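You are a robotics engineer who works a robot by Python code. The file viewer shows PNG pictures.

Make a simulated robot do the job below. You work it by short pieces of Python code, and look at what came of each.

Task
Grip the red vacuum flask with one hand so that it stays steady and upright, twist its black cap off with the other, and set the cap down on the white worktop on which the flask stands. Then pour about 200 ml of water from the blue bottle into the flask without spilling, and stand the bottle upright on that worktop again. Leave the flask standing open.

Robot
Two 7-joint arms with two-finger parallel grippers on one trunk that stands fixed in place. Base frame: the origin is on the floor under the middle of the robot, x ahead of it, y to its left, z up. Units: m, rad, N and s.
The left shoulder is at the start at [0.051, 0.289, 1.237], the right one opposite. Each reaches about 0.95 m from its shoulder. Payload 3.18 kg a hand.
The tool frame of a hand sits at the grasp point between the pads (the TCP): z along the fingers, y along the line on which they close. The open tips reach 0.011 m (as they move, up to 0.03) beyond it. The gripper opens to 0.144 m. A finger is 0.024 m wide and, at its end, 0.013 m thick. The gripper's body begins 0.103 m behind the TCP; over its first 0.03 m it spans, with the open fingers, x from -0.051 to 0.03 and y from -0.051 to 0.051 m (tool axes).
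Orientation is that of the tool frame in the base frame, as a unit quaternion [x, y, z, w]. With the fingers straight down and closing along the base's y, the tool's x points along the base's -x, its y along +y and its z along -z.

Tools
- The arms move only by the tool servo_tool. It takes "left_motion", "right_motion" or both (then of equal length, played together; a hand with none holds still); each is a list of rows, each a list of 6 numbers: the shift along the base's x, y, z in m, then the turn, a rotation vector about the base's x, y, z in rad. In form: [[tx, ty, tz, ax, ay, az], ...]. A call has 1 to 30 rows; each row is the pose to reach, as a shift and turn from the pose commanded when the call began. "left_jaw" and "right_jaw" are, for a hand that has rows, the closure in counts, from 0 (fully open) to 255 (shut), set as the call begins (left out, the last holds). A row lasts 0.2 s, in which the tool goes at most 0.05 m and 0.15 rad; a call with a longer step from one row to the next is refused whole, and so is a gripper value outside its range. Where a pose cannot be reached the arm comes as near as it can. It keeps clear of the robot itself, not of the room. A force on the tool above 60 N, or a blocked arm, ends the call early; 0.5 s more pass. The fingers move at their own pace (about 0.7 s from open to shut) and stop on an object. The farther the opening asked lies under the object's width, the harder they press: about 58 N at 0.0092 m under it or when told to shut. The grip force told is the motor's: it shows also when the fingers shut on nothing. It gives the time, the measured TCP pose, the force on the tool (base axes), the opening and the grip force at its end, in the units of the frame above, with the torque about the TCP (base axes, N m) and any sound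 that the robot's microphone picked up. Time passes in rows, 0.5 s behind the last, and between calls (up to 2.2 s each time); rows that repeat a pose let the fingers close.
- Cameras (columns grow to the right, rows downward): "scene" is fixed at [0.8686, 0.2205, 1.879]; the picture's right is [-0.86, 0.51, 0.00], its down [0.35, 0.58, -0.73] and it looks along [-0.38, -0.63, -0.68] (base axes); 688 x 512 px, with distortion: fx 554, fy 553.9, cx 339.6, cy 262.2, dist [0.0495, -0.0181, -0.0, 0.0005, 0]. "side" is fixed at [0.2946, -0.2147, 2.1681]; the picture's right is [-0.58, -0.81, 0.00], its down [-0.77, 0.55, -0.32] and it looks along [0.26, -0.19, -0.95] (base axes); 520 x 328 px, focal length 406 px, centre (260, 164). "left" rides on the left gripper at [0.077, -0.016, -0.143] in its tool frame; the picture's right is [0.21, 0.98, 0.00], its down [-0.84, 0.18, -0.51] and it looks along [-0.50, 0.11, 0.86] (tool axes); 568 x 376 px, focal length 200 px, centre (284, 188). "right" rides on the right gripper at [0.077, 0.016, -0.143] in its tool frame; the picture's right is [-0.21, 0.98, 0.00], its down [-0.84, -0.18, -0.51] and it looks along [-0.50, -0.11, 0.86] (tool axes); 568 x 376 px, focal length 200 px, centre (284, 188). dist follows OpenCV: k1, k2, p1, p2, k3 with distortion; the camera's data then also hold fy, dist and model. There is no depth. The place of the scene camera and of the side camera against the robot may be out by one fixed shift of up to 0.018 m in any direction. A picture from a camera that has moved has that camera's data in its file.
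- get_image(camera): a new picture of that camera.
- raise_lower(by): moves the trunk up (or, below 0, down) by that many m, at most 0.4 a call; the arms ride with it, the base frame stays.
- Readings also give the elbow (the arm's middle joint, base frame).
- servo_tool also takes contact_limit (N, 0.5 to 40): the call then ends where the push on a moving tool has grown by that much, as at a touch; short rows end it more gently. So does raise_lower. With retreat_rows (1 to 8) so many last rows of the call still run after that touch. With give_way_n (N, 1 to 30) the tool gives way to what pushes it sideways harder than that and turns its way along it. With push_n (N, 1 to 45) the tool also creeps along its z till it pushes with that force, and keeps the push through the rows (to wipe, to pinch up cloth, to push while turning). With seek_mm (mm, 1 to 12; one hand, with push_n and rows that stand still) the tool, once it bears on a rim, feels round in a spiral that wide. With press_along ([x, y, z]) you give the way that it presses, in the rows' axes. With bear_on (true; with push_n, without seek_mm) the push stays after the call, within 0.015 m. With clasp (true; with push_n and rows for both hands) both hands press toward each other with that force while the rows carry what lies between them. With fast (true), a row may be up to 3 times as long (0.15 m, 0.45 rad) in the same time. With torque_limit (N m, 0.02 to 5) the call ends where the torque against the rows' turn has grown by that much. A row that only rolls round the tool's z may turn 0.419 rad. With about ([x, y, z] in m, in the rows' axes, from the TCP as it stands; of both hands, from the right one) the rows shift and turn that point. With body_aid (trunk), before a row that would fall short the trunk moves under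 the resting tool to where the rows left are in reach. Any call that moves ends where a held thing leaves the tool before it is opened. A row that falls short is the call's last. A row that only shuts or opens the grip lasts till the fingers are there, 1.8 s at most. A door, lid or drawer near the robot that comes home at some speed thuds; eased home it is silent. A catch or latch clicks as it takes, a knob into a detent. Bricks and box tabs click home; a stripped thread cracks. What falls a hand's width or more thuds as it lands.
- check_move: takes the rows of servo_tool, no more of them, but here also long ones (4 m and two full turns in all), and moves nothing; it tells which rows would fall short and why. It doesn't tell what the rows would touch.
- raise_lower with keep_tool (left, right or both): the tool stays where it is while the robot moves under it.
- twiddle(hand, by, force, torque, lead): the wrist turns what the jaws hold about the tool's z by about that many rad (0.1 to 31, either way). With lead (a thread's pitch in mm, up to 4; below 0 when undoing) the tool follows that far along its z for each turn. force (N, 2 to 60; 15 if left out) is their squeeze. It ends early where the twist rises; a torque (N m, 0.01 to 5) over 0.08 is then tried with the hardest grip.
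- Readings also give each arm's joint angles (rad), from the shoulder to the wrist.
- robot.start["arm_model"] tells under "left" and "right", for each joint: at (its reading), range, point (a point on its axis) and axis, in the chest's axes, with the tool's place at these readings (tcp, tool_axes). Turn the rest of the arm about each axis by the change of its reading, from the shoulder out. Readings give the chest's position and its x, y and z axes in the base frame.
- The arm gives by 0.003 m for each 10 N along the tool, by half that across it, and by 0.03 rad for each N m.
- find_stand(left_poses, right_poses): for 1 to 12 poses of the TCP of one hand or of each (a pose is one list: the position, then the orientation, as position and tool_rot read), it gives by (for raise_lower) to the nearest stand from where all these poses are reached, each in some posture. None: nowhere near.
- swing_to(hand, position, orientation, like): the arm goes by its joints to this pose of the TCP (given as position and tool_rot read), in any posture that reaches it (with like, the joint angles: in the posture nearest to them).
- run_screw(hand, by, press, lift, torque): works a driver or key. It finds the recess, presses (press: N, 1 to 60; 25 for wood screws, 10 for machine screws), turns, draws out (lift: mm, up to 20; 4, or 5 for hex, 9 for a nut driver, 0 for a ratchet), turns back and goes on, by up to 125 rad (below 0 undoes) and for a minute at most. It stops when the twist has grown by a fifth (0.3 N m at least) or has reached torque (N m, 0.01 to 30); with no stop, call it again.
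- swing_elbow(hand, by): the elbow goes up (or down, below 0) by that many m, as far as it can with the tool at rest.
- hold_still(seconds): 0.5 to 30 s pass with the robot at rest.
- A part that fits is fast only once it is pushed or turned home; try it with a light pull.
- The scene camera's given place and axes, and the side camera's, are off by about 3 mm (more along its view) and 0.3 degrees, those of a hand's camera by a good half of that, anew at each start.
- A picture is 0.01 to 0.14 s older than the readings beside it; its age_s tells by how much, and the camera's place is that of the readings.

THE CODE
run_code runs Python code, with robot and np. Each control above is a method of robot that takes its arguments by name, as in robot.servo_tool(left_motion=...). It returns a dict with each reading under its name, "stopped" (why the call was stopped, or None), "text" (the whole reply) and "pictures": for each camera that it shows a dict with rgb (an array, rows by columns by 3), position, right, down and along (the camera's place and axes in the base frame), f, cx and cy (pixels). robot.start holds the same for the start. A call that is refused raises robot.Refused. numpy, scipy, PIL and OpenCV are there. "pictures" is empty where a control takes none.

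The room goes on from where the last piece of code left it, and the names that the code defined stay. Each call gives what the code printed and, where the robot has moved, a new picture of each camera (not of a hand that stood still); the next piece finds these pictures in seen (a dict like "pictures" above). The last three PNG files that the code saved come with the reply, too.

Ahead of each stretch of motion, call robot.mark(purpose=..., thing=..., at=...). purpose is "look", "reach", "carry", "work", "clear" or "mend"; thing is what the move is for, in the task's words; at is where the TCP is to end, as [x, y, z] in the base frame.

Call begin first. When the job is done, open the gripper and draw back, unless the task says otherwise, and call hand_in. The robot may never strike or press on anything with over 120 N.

Request:
begin()

```text
The code runs in /workdir/runs/start0.
t: 0.0
left_position: [0.3411, -0.0182, 1.4239]
left_tool_rot: [0.0, 1.0, -0.002, 0.001]
left_wrist_force: [0.1, -0.3, 0.1]
left_wrist_torque: [0.0, 0.0, 0.04]
left_finger_gap: 0.1444
left_grip_force: 0.0
left_joint angles: [2.571, 0.061, -1.592, 1.227, -1.545, 2.431, -2.749]
left_elbow: [0.2492, 0.278, 1.5405]
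right_position: [0.2945, -0.3978, 1.4093]
right_tool_rot: [0.001, 1.0, 0.0, 0.001]
right_wrist_force: [0.7, 0.0, -0.3]
right_wrist_torque: [-0.01, -0.02, 0.01]
right_finger_gap: 0.1435
right_grip_force: 0.0
right_joint angles: [0.147, 2.307, 0.611, 1.735, -1.74, 2.679, 2.597]
right_elbow: [0.0401, -0.5438, 1.4961]
trunk travel left (down, up): [-0.316, 0.053]
chest position: [0.0296, 0.0, 1.2374]
chest axes: [[1.0, 0.0, -0.0039], [0.0, 1.0, 0.0], [0.0039, 0.0, 1.0]]
at 0 s; pictures: scene, right, left, side
```

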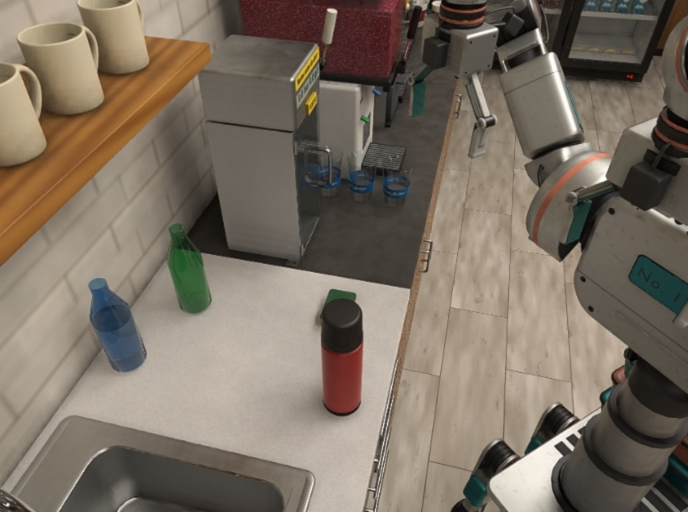

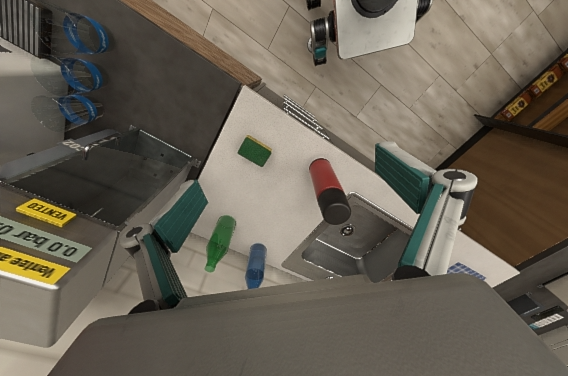

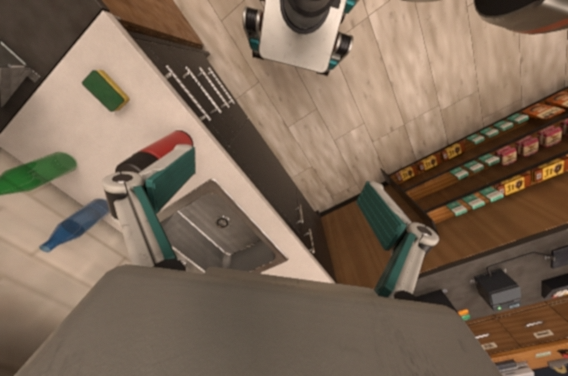

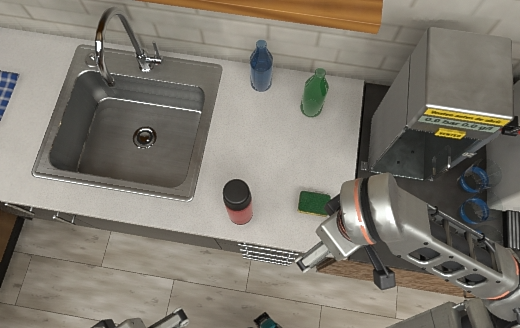

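```python
import numpy as np, cv2, json
from PIL import Image
S=robot.start
print(S.keys())
for k,p in S['pictures'].items():
    print(k,{a:(b if a!='rgb' else b.shape) for a,b in p.items()})
print(S['arm_model'])
def up(p,name,box=None,s=3):
    im=Image.fromarray(p['rgb'].astype('uint8'))
    if box: im=im.crop(box)
    im=im.resize((im.width*s,im.height*s),Image.BICUBIC); im.save(name)
P0=S['pictures']
up(P0['scene'],'a.png',(60,200,420,440),4)
up(P0['side'],'b.png',(190,20,400,260),5)
up(P0['right'],'c.png',(180,100,400,310),5)
```

```text
dict_keys(['stopped', 'text', 't', 'left_position', 'left_tool_rot', 'left_wrist_force', 'left_wrist_torque', 'left_finger_gap', 'left_grip_force', 'left_joint angles', 'left_elbow', 'right_position', 'right_tool_rot', 'right_wrist_force', 'right_wrist_torque', 'right_finger_gap', 'right_grip_force', 'right_joint angles', 'right_elbow', 'trunk travel left (down, up)', 'chest position', 'chest axes', 'pictures', 'arm_model'])
scene {'position': array([0.8686, 0.2205, 1.879 ]), 'right': array([-0.8574,  0.5146,  0.    ]), 'down': array([ 0.3511,  0.585 , -0.731 ]), 'along': array([-0.3762, -0.6268, -0.6823]), 'f': 554.0, 'cx': 339.6, 'cy': 262.2, 'fy': 553.9, 'dist': array([ 0.0495, -0.0181, -0.    ,  0.0005,  0.    ]), 'model': 'radial', 'age_s': 0.039, 'rgb': (512, 688, 3)}
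right {'position': array([ 0.216 , -0.3813,  1.5517]), 'right': array([0.2096, 0.9778, 0.0019]), 'down': array([ 0.842 , -0.1814,  0.5081]), 'along': array([ 0.4971, -0.1049, -0.8613]), 'f': 200.0, 'cx': 284.0, 'cy': 188.0, 'age_s': 0.043, 'rgb': (376, 568, 3)}
left {'position': array([ 0.2642, -0.0325,  1.5667]), 'right': array([-0.2104,  0.9776, -0.0015]), 'down': array([0.8427, 0.1821, 0.5067]), 'along': array([ 0.4957,  0.1055, -0.8621]), 'f': 200.0, 'cx': 284.0, 'cy': 188.0, 'age_s': 0.036, 'rgb': (376, 568, 3)}
side {'position': array([ 0.2946, -0.2147,  2.1681]), 'right': array([-0.5801, -0.8145,  0.    ]), 'down': array([-0.7711,  0.5492, -0.3221]), 'along': array([ 0.2623, -0.1869, -0.9467]), 'f': 405.9, 'cx': 260.0, 'cy': 164.0, 'age_s': 0.023, 'rgb': (328, 520, 3)}
{'left': {'at': [2.57139, 0.06091, -1.59139, 1.22732, -1.54444, 2.43212, -2.7482], 'range': [[-1.15192, 2.96706], [-0.40143, 2.56563], [-2.56563, 2.56563], [0.03491, 2.51327], [-2.86234, 2.86234], [-2.86234, 2.86234], [-3.00197, 3.00197]], 'point': [[0.02, 0.2156, 0.0], [0.02, 0.2886, 0.0], [0.0789, 0.2952, 0.0918], [0.2177, 0.2795, 0.3071], [0.2576, 0.193, 0.3659], [0.3099, -0.017, 0.4392], [0.3101, -0.0171, 0.3842]], 'axis': [[0.0, -1.0, 0.0], [-0.8418, 0.0, 0.5398], [-0.5387, -0.0609, -0.8403], [0.841, 0.0206, -0.5407], [-0.2288, 0.9191, -0.3207], [0.3293, 0.8007, 0.5004], [-0.0038, 0.0013, 1.0]], 'slides': [False, False, False, False, False, False, False], 'tcp': [0.3108, -0.0173, 0.1882], 'tool_axes': [[-1.0, -0.001, -0.0038], [-0.001, 1.0, -0.0013], [0.0038, -0.0013, -1.0]]}, 'right': {'at': [0.14678, 2.30802, 0.61174, 1.73416, -1.7394, 2.67943, 2.59775], 'range': [[-1.15192, 2.96706], [-0.40143, 2.56563], [-2.56563, 2.56563], [0.03491, 2.51327], [-2.86234, 2.86234], [-2.86234, 2.86234], [-3.00197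, 3.00197]], 'point': [[0.02, -0.2157, 0.0], [0.02, -0.2886, 0.0], [0.0093, -0.3694, 0.0726], [0.0076, -0.546, 0.2589], [0.0894, -0.513, 0.3279], [0.2616, -0.3985, 0.425], [0.2619, -0.3984, 0.37]], 'axis': [[0.0, -1.0, 0.0], [-0.9892, 0.0, -0.1463], [-0.0984, -0.7403, 0.665], [-0.6567, 0.5503, 0.5156], [0.7537, 0.5013, 0.425], [0.4514, 0.7408, -0.4975], [0.0048, 0.0007, -1.0]], 'slides': [False, False, False, False, False, False, False], 'tcp': [0.2628, -0.3983, 0.174], 'tool_axes': [[-1.0, 0.0013, -0.0048], [0.0013, 1.0, 0.0007], [0.0048, 0.0007, -1.0]]}}
at 0 s; pictures: a.png, b.png, c.png
```

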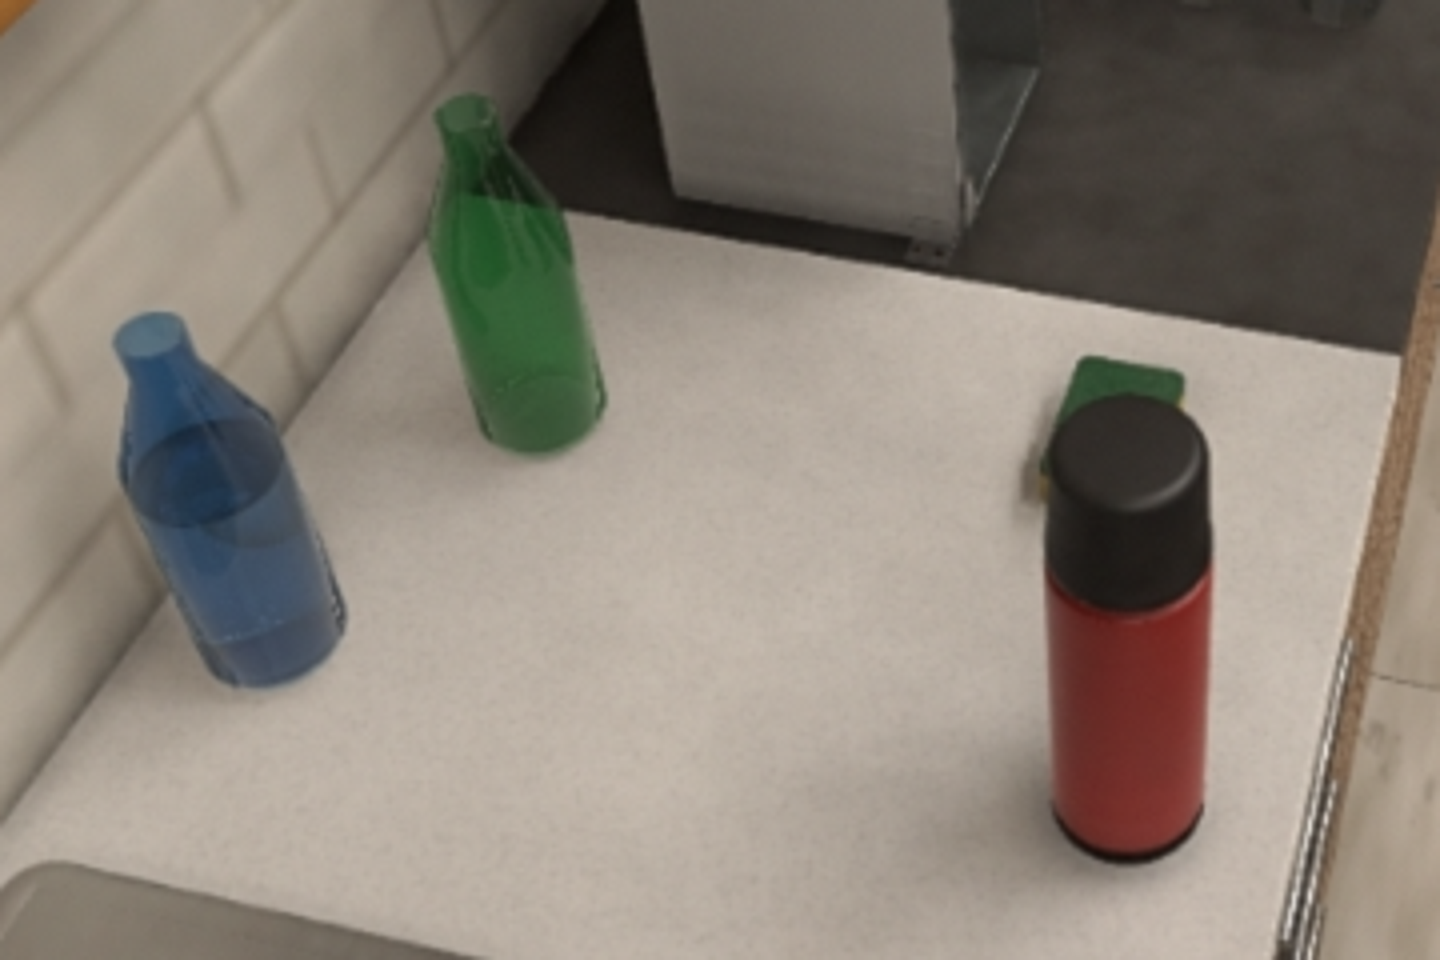

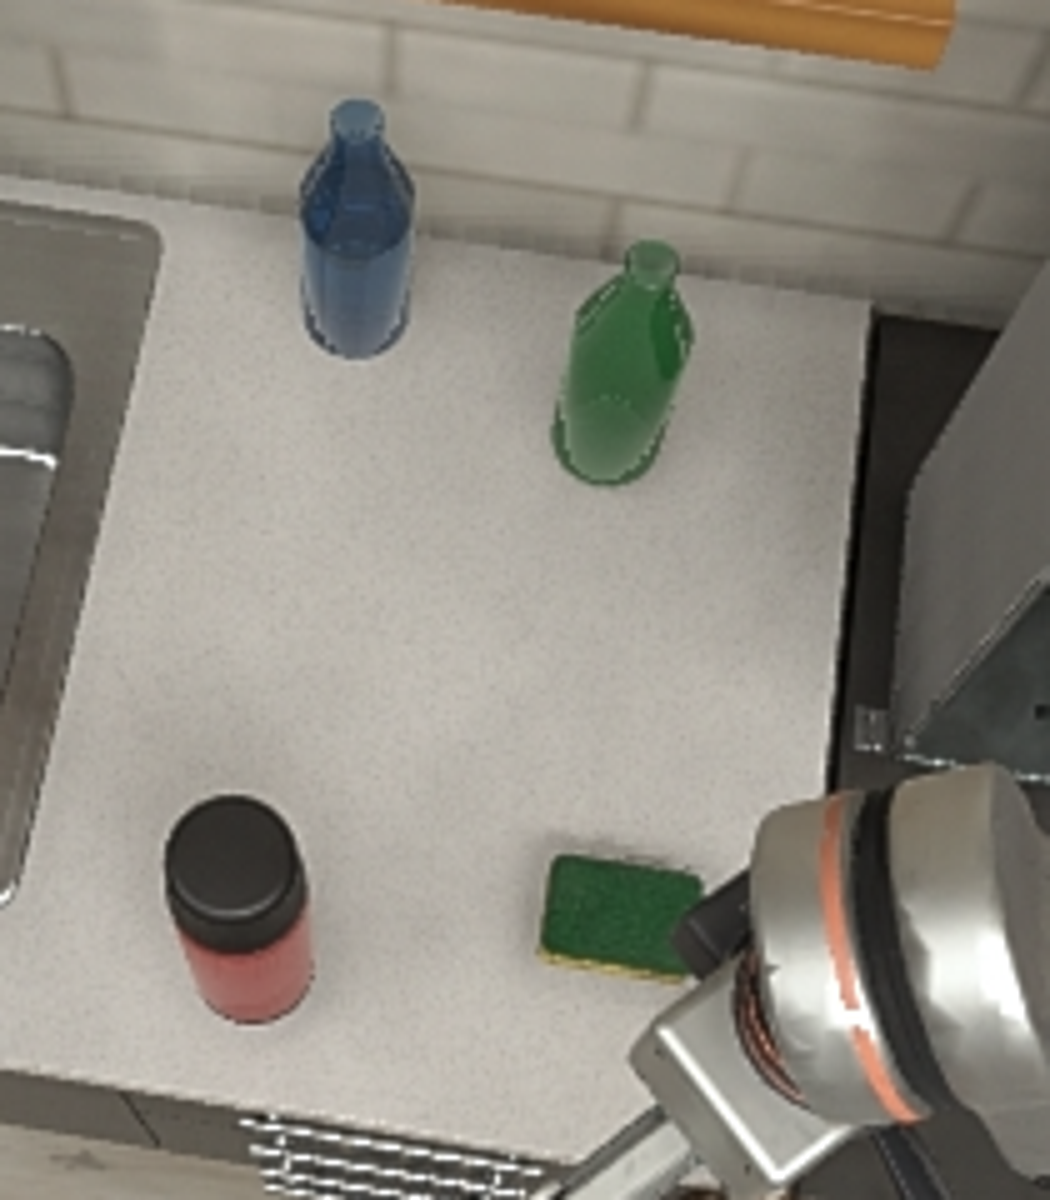

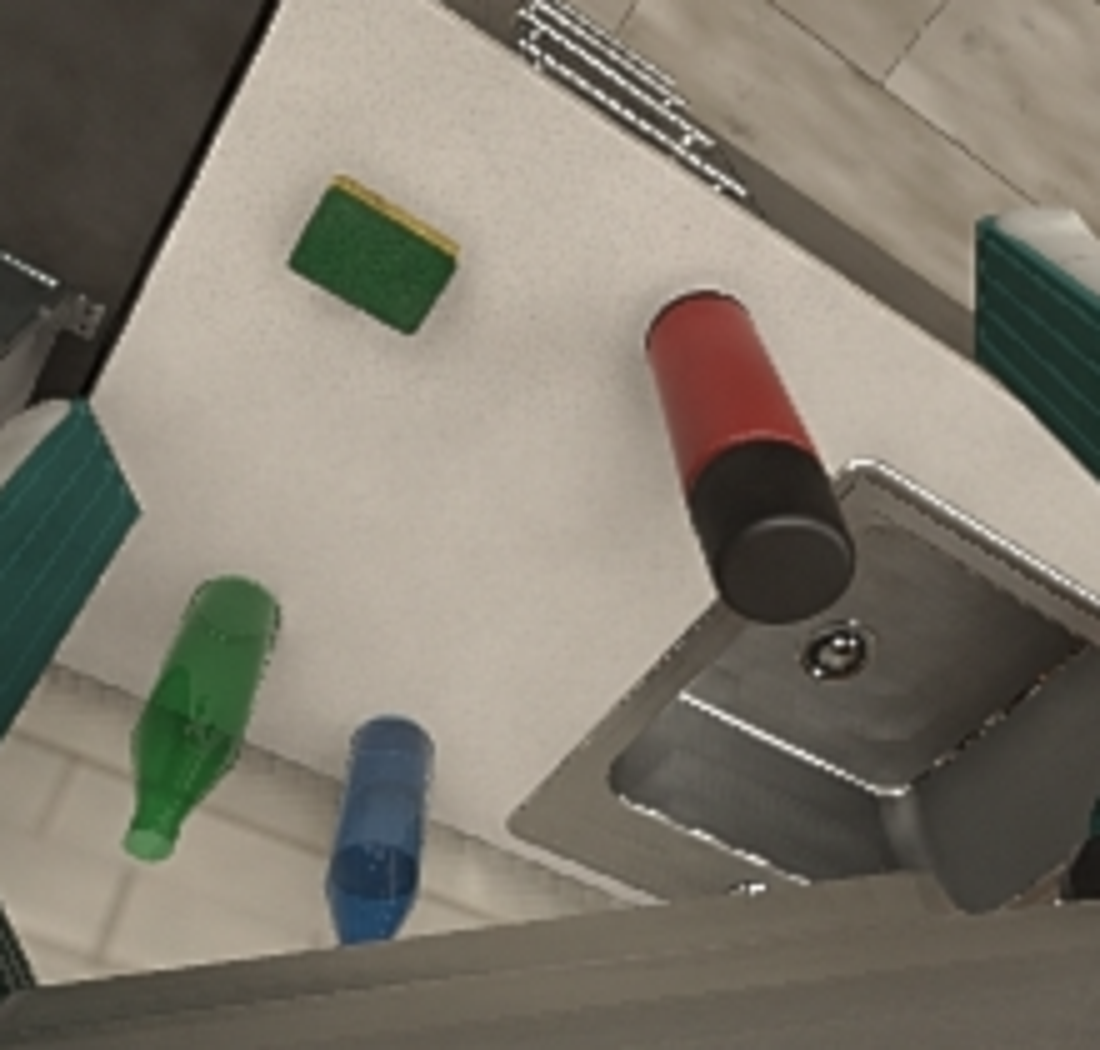

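```python
from scipy.spatial.transform import Rotation as R
from scipy.optimize import least_squares
np.set_printoptions(precision=4,suppress=True,linewidth=160)
def camR(p):
    M=np.array([p['right'],p['down'],p['along']],float)
    U,_,V=np.linalg.svd(M); return U@V
def K(p): return np.array([[p['f'],0,p['cx']],[0,p.get('fy',p['f']),p['cy']],[0,0,1.]])
def D(p): return np.array(p.get('dist',np.zeros(5)),float)
def ray(p,uv):
    x=cv2.undistortPoints(np.array([[uv]],float),K(p),D(p))[0,0]
    d=camR(p).T@np.array([x[0],x[1],1]); return np.array(p['position'],float),d/np.linalg.norm(d)
def proj(p,X):
    X=np.atleast_2d(np.array(X,float)); Xc=(X-np.array(p['position']))@camR(p).T
    x=Xc[:,0]/Xc[:,2]; y=Xc[:,1]/Xc[:,2]; k1,k2,p1,p2,k3=D(p); r2=x*x+y*y
    g=1+k1*r2+k2*r2**2+k3*r2**3
    xd=x*g+2*p1*x*y+p2*(r2+2*x*x); yd=y*g+p1*(r2+2*y*y)+2*p2*x*y
    return np.c_[p['f']*xd+p['cx'],p.get('fy',p['f'])*yd+p['cy']]
def tri(obs):
    A=np.zeros((3,3));b=np.zeros(3)
    for p,uv in obs:
        o,d=ray(p,uv); M=np.eye(3)-np.outer(d,d);A+=M;b+=M@o
    X=np.linalg.solve(A,b)
    return X,[ (proj(p,X)[0]-uv).round(1) for p,uv in obs]
def onz(p,uv,z):
    o,d=ray(p,uv); return o+d*(z-o[2])/d[2]
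def A(u,v): return (60+u/4-.5,200+v/4-.5)
def B(u,v): return (190+u/5-.5,20+v/5-.5)
def C(u,v): return (180+u/5-.5,100+v/5-.5)
sc,sd,rt,lf=P0['scene'],P0['side'],P0['right'],P0['left']
print('cap top',tri([(sc,A(1128,452)),(sd,B(233,857)),(rt,C(783,570))]))
print('green top',tri([(sc,A(465,113)),(sd,B(652,263)),(rt,C(149,843))]))
print('blue top',tri([(sc,A(149,336)),(sd,B(357,120))]))
print('sponge c',tri([(sc,A(1083,354)),(sd,B(703,875)),(rt,C(288,262))]))
print('corner',tri([(sc,A(1400,355)),(rt,(243,85)),(lf,(105,11))]))
print('drain',tri([(sd,(144,138)),(rt,C(836,652)),(lf,(222,221))]))
up(lf,'a.png',(0,0,300,300),4)
up(sc,'b.png',None,2)
up(sd,'c.png',None,3)
```

```text
cap top (array([ 0.5414, -0.3206,  1.1674]), [array([-0.7,  1.6]), array([1.5, 2.1]), array([0. , 2.3])])
green top (array([ 0.7022, -0.7262,  1.1356]), [array([-0.9,  1.6]), array([2. , 1.6]), array([0.5, 1.8])])
blue top (array([ 0.8802, -0.6351,  1.1474]), [array([-1.1, -0.5]), array([-0. ,  0.7])])
sponge c (array([ 0.4165, -0.5779,  0.9356]), [array([-0.5,  1.1]), array([2. , 2.7]), array([0.4, 2.8])])
corner (array([ 0.2309, -0.5052,  0.9028]), [array([0.8, 0.5]), array([-0.2,  1.3]), array([-0.5, -1.1])])
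drain (array([ 1.0301, -0.2047,  0.724 ]), [array([2.7, 0.9]), array([-0.5,  0.5]), array([1.6, 1.4])])
at 0 s; pictures: a.png, b.png, c.png
```

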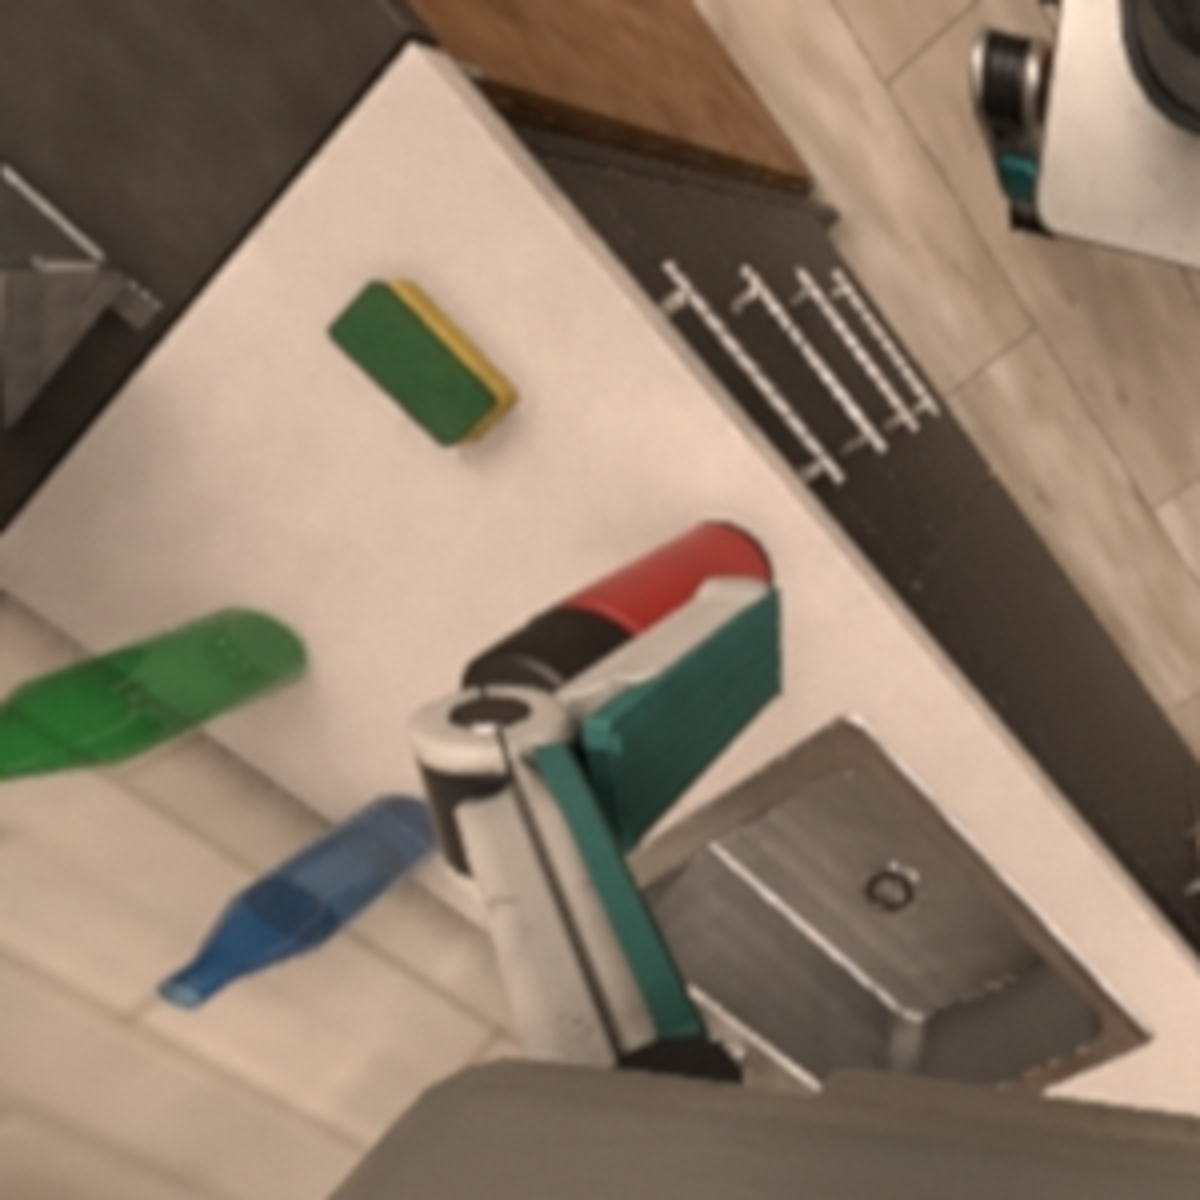

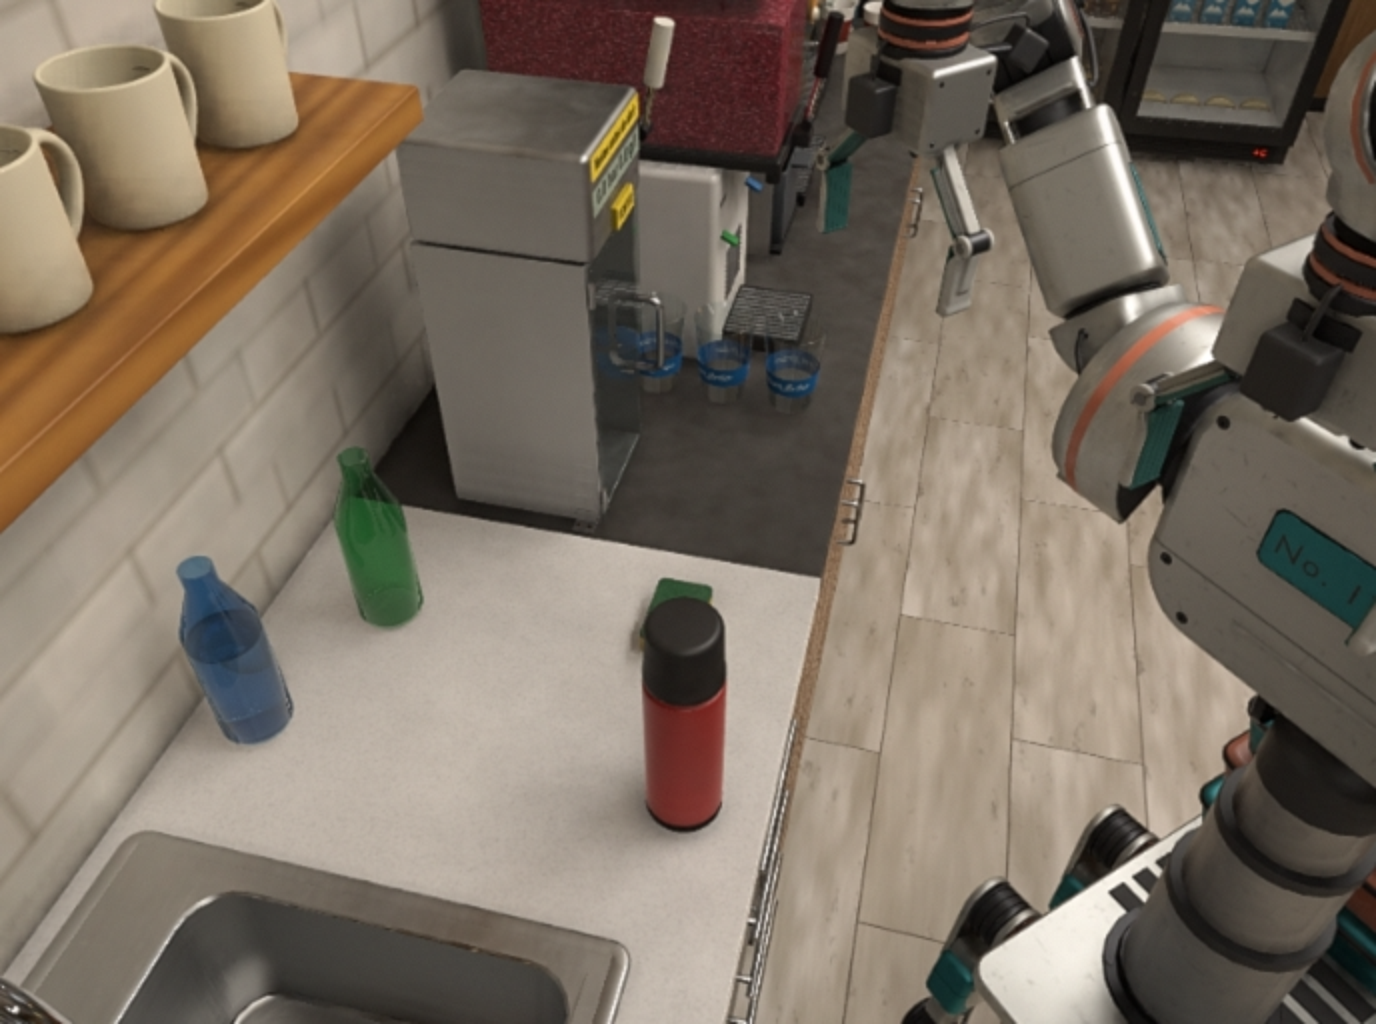

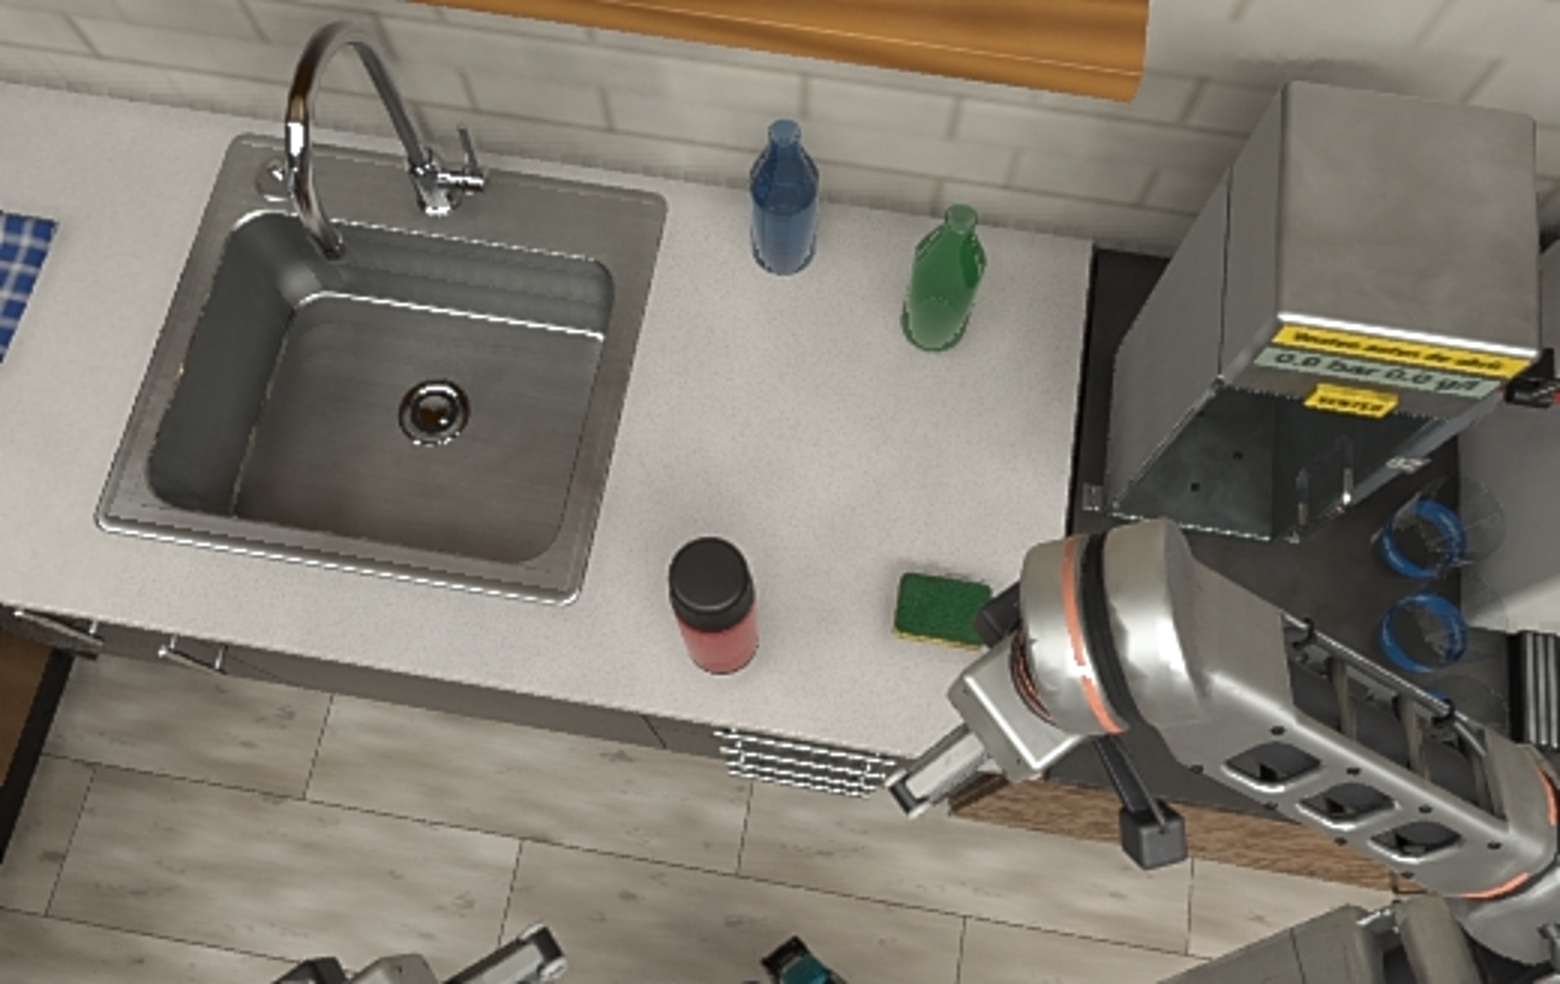

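```python
def Lp(u,v): return (u/4-.5,v/4-.5)
def S2(u,v): return (u/2-.5,v/2-.5)
def D3(u,v): return (u/3-.5,v/3-.5)
feats={
'cap':dict(scene=A(1128,452),side=B(233,857),right=C(783,570)),
'green':dict(scene=A(465,113),side=B(652,263),right=C(149,843)),
'blue':dict(scene=A(149,336),side=B(357,120),left=Lp(181,995)),
'sp1':dict(scene=A(1083,354),side=B(703,875),right=C(288,262),left=Lp(327,330)),
'sp2':dict(side=B(552,853),right=C(413,337),left=Lp(450,450)),
'sp3':dict(side=B(540,951),right=C(458,262),left=Lp(498,403)),
'sp4':dict(scene=A(1186,372),right=C(333,184),left=Lp(378,279)),
'corner':dict(scene=A(1400,355),right=(243,85),left=Lp(414,40)),
'drain':dict(side=D3(434,412),right=C(836,652),left=Lp(890,887)),
'foot':dict(scene=A(929,250),side=B(871,729),right=C(80,315),left=Lp(137,304)),
}
names=list(feats)
def adj(p,t,r):
    q=dict(p); q['position']=np.array(p['position'])+t
    M=R.from_rotvec(r).as_matrix()
    for a in('right','down','along'): q[a]=M@np.array(p[a])
    return q
cams=['scene','side','right','left']
def unpack(x):
    sh=x[:3]; out={}
    for i,c in enumerate(cams):
        t=x[3+6*i:6+6*i]; r=x[6+6*i:9+6*i]
        out[c]=adj(P0[c],t+(sh if i<2 else 0),r)
    return out
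def res(x):
    cs=unpack(x); X=x[27:].reshape(-1,3); r=[x[:3]/0.01]
    for i in range(4):
        s=1 if i<2 else .6
        r+= [x[3+6*i:6+6*i]/(0.0025*s), x[6+6*i:9+6*i]/(0.004*s)]
    for n,Xi in zip(names,X):
        for c,uv in feats[n].items(): r.append((proj(cs[c],Xi)[0]-uv)/0.5)
    return np.concatenate(r)
X0=np.array([tri([(P0[c],uv) for c,uv in feats[n].items()])[0] for n in names])
sol=least_squares(res,np.r_[np.zeros(27),X0.ravel()])
print(sol.cost,sol.x[:3]);print(sol.x[3:27].reshape(4,6))
cov=np.linalg.inv(sol.jac.T@sol.jac); sd_=np.sqrt(np.diag(cov))
for n,Xi,s in zip(names,sol.x[27:].reshape(-1,3),sd_[27:].reshape(-1,3)): print(n,Xi,s)
CS=unpack(sol.x)
up(sc,'a.png',(75,265,165,385),10)
up(sc,'b.png',(300,285,390,425),8)
up(sd,'c.png',(235,30,290,100),14)
```

```text
10.557126304914618 [-0.0089 -0.0027 -0.0034]
[[-0.0003 -0.0012 -0.0003  0.0007 -0.0012  0.0008]
 [-0.0003  0.0011  0.0001 -0.0012  0.0044 -0.0019]
 [ 0.0012 -0.0009 -0.0005 -0.0009 -0.0015 -0.0001]
 [-0.001   0.0009  0.0006  0.001   0.0005 -0.    ]]
cap [ 0.5335 -0.3223  1.1694] [0.0024 0.0018 0.0028]
green [ 0.6929 -0.7245  1.1381] [0.0033 0.0036 0.0034]
blue [ 0.8712 -0.6436  1.1366] [0.0041 0.0035 0.0036]
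sp1 [ 0.4096 -0.5787  0.9371] [0.002  0.003  0.0048]
sp2 [ 0.4767 -0.5123  0.9366] [0.0025 0.003  0.0054]
sp3 [ 0.4321 -0.4688  0.9391] [0.0022 0.0027 0.0053]
sp4 [ 0.367  -0.5325  0.9404] [0.0019 0.0029 0.0048]
corner [ 0.2298 -0.5044  0.9068] [0.0018 0.0029 0.0054]
drain [ 1.0166 -0.207   0.7361] [0.0068 0.0025 0.0085]
foot [ 0.4287 -0.7449  0.8965] [0.0022 0.0043 0.0055]
at 0 s; pictures: a.png, b.png, c.png
```

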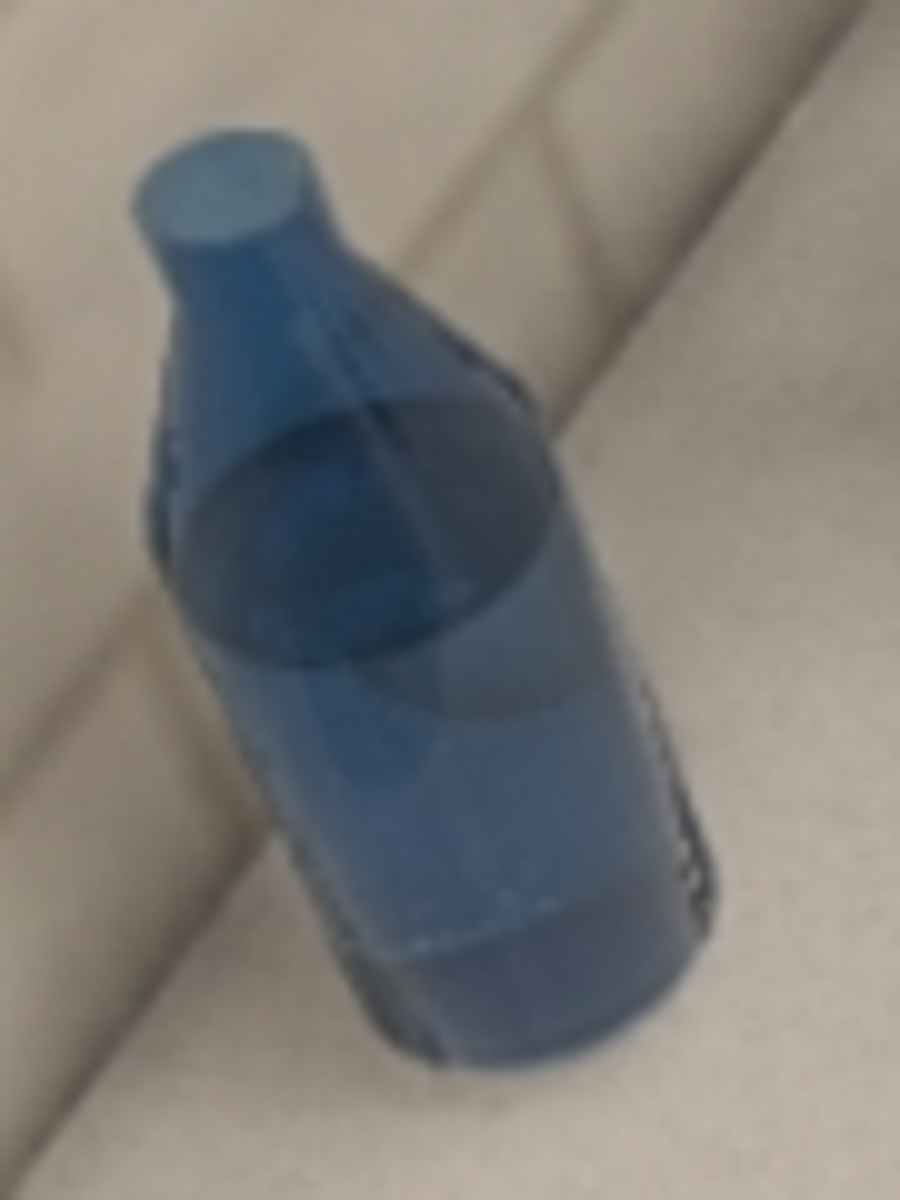

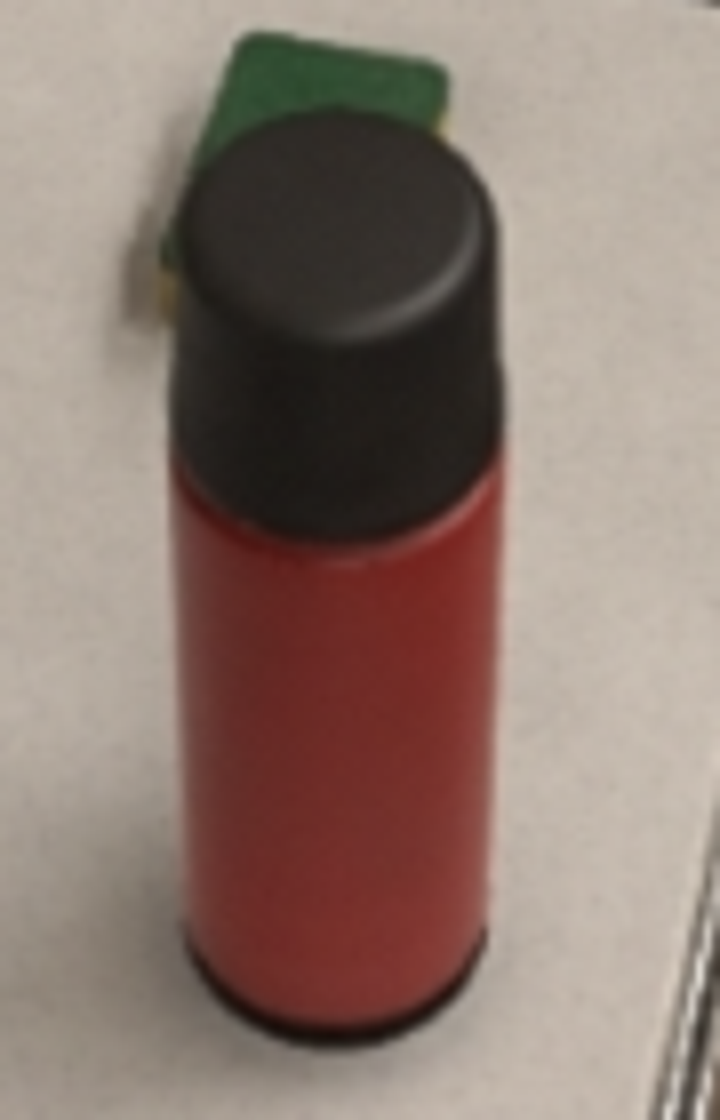

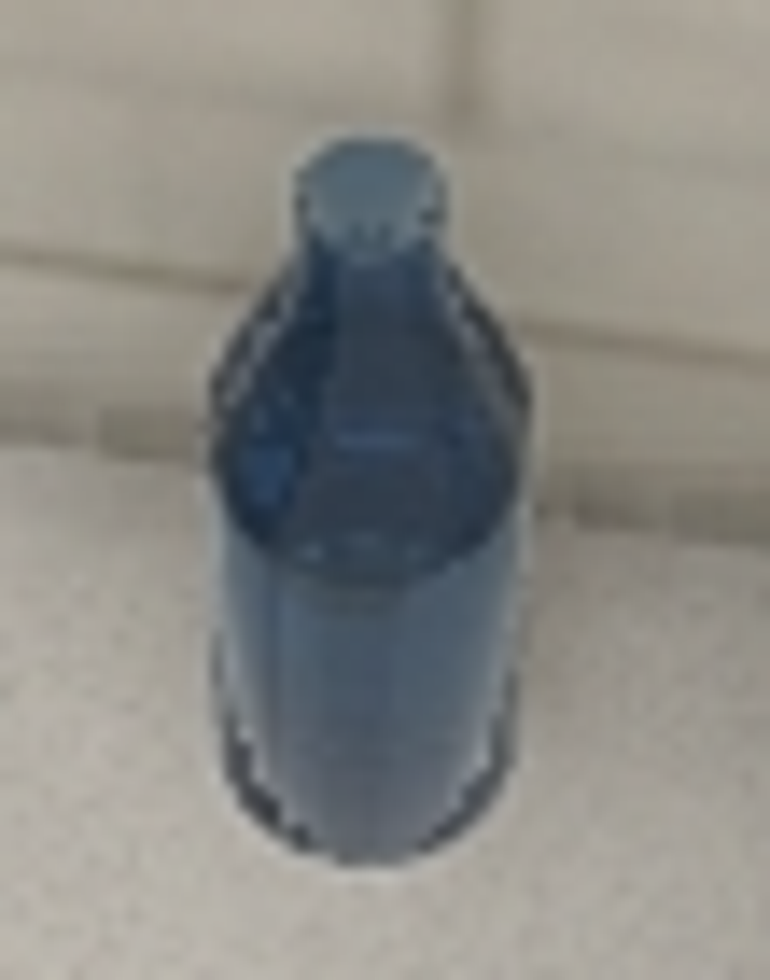

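```python
from PIL import ImageDraw
def ring(c,r,n=(0,0,1),N=90):
    n=np.array(n,float); n/=np.linalg.norm(n)
    a=np.cross(n,[1,0,0.]) if abs(n[0])<.9 else np.cross(n,[0,1,0.]); a/=np.linalg.norm(a); b=np.cross(n,a)
    t=np.linspace(0,2*np.pi,N)[:,None]
    return np.array(c)+r*(np.cos(t)*a+np.sin(t)*b)
def ov(p,box,s,curves,name=None,gain=1):
    im=Image.fromarray(np.clip(p['rgb']*float(gain),0,255).astype('uint8')).crop(box); im=im.resize((im.width*s,im.height*s),Image.BICUBIC)
    d=ImageDraw.Draw(im)
    for X in curves:
        uv=(proj(p,X)+.5-np.array(box[:2]))*s
        for q in uv: d.ellipse([q[0]-1,q[1]-1,q[0]+1,q[1]+1],fill=(255,255,0))
    if name: im.save(name)
    return im
def hcat(ims,name):
    W=sum(i.width for i in ims);H=max(i.height for i in ims); o=Image.new('RGB',(W,H));x=0
    for i in ims:o.paste(i,(x,0));x+=i.width
    o.save(name)
def ringdist(p,c,r,uvs,n=(0,0,1)):
    q=proj(p,ring(c,r,n,721)).astype(np.float32)
    out=[]
    q=proj(p,ring(c,r,n,721))
    for uv in uvs:
        d=np.linalg.norm(q-uv,axis=1); i=min(d.argmin(),719); t=q[i+1]-q[i]; t/=np.linalg.norm(t); w=np.array(uv)-q[i]
        out.append(t[0]*w[1]-t[1]*w[0])
    return np.array(out)
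def Z(x0,y0,s): return lambda u,v:(x0+u/s-.5,y0+v/s-.5)
a=Z(75,265,10); b=Z(300,285,8); c=Z(235,30,14)
obsF={'base':[('scene',[b(187,935),b(210,990),b(265,1035),b(335,1050),b(410,1032),b(465,985),b(488,930)]),('right',[C(646,340),C(665,305),C(705,290),C(740,300)]),('left',[Lp(715,521),Lp(750,533),Lp(770,565)])],
 'capb':[('scene',[b(172,440),b(200,485),b(260,530),b(335,546),b(410,530),b(470,485),b(502,420)]),('side',[B(170,905),B(200,942),B(240,953),B(285,935),B(307,890)]),('right',[C(690,490),C(720,455),C(770,440),C(812,455)])],
 'capt':[('scene',[b(178,220),b(210,155),b(270,117),b(338,106),b(420,122),b(475,170),b(497,230)]),('side',[B(166,860),B(185,815),B(232,794),B(280,812)]),('right',[C(718,590),C(745,615),C(785,624),C(830,608),C(855,565)])]}
def rf(x):
    o=[]
    for k,(z,r) in zip(obsF,x[2:].reshape(-1,2)):
        for cn,uv in obsF[k]: o.append(ringdist(CS[cn],[x[0],x[1],z],r,uv))
    return np.concatenate(o)
sF=least_squares(rf,[.5335,-.3223,.905,.038,1.1,.038,1.165,.035],x_scale=.01,diff_step=1e-4); print(sF.x,np.std(sF.fun))
obsB={'base':[('scene',[a(385,1040),a(440,1068),a(520,1072),a(620,1035),a(690,970),a(718,900)]),('side',[c(222,750),c(265,825),c(365,868),c(460,835),c(515,750)]),('right',[C(353,735),C(392,714),C(430,735)])],
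 'water':[('scene',[a(182,580),a(215,640),a(300,670),a(420,645),a(520,565),a(555,480),a(510,412),a(420,398),a(300,430),a(215,500)]),('side',[c(222,470),c(270,548),c(370,588),c(470,548),c(518,470)])],
 'top':[('scene',[a(135,205),a(165,240),a(215,243),a(280,218),a(308,170),a(285,135),a(235,128),a(165,157)]),('side',[c(297,200),c(370,135),c(445,200),c(370,265)])]}
def rb(x):
    o=[]
    for k,(z,r) in zip(obsB,x[2:].reshape(-1,2)):
        for cn,uv in obsB[k]: o.append(ringdist(CS[cn],[x[0],x[1],z],r,uv))
    return np.concatenate(o)
sB=least_squares(rb,[.8712,-.6436,.905,.038,1.03,.036,1.137,.016],x_scale=.01,diff_step=1e-4); print(sB.x,np.std(sB.fun))
cF=[ring([*sF.x[:2],z],r) for z,r in sF.x[2:].reshape(-1,2)]
cB=[ring([*sB.x[:2],z],r) for z,r in sB.x[2:].reshape(-1,2)]
hcat([ov(CS['scene'],(300,285,390,425),6,cF),ov(CS['side'],(210,165,270,235),8,cF),ov(CS['right'],(295,150,365,235),8,cF)],'a.png')
hcat([ov(CS['scene'],(75,265,165,385),7,cB),ov(CS['side'],(235,30,290,100),8,cB),ov(CS['left'],(30,185,120,260),7,cB)],'b.png')
```

```text
[ 0.5337 -0.3216  0.9111  0.0382  1.108   0.0366  1.1706  0.0333] 0.4006292971293203
[ 0.8709 -0.6434  0.9117  0.0366  1.041   0.035   1.1375  0.0154] 0.2839491479377222
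at 0 s; pictures: a.png, b.png
```

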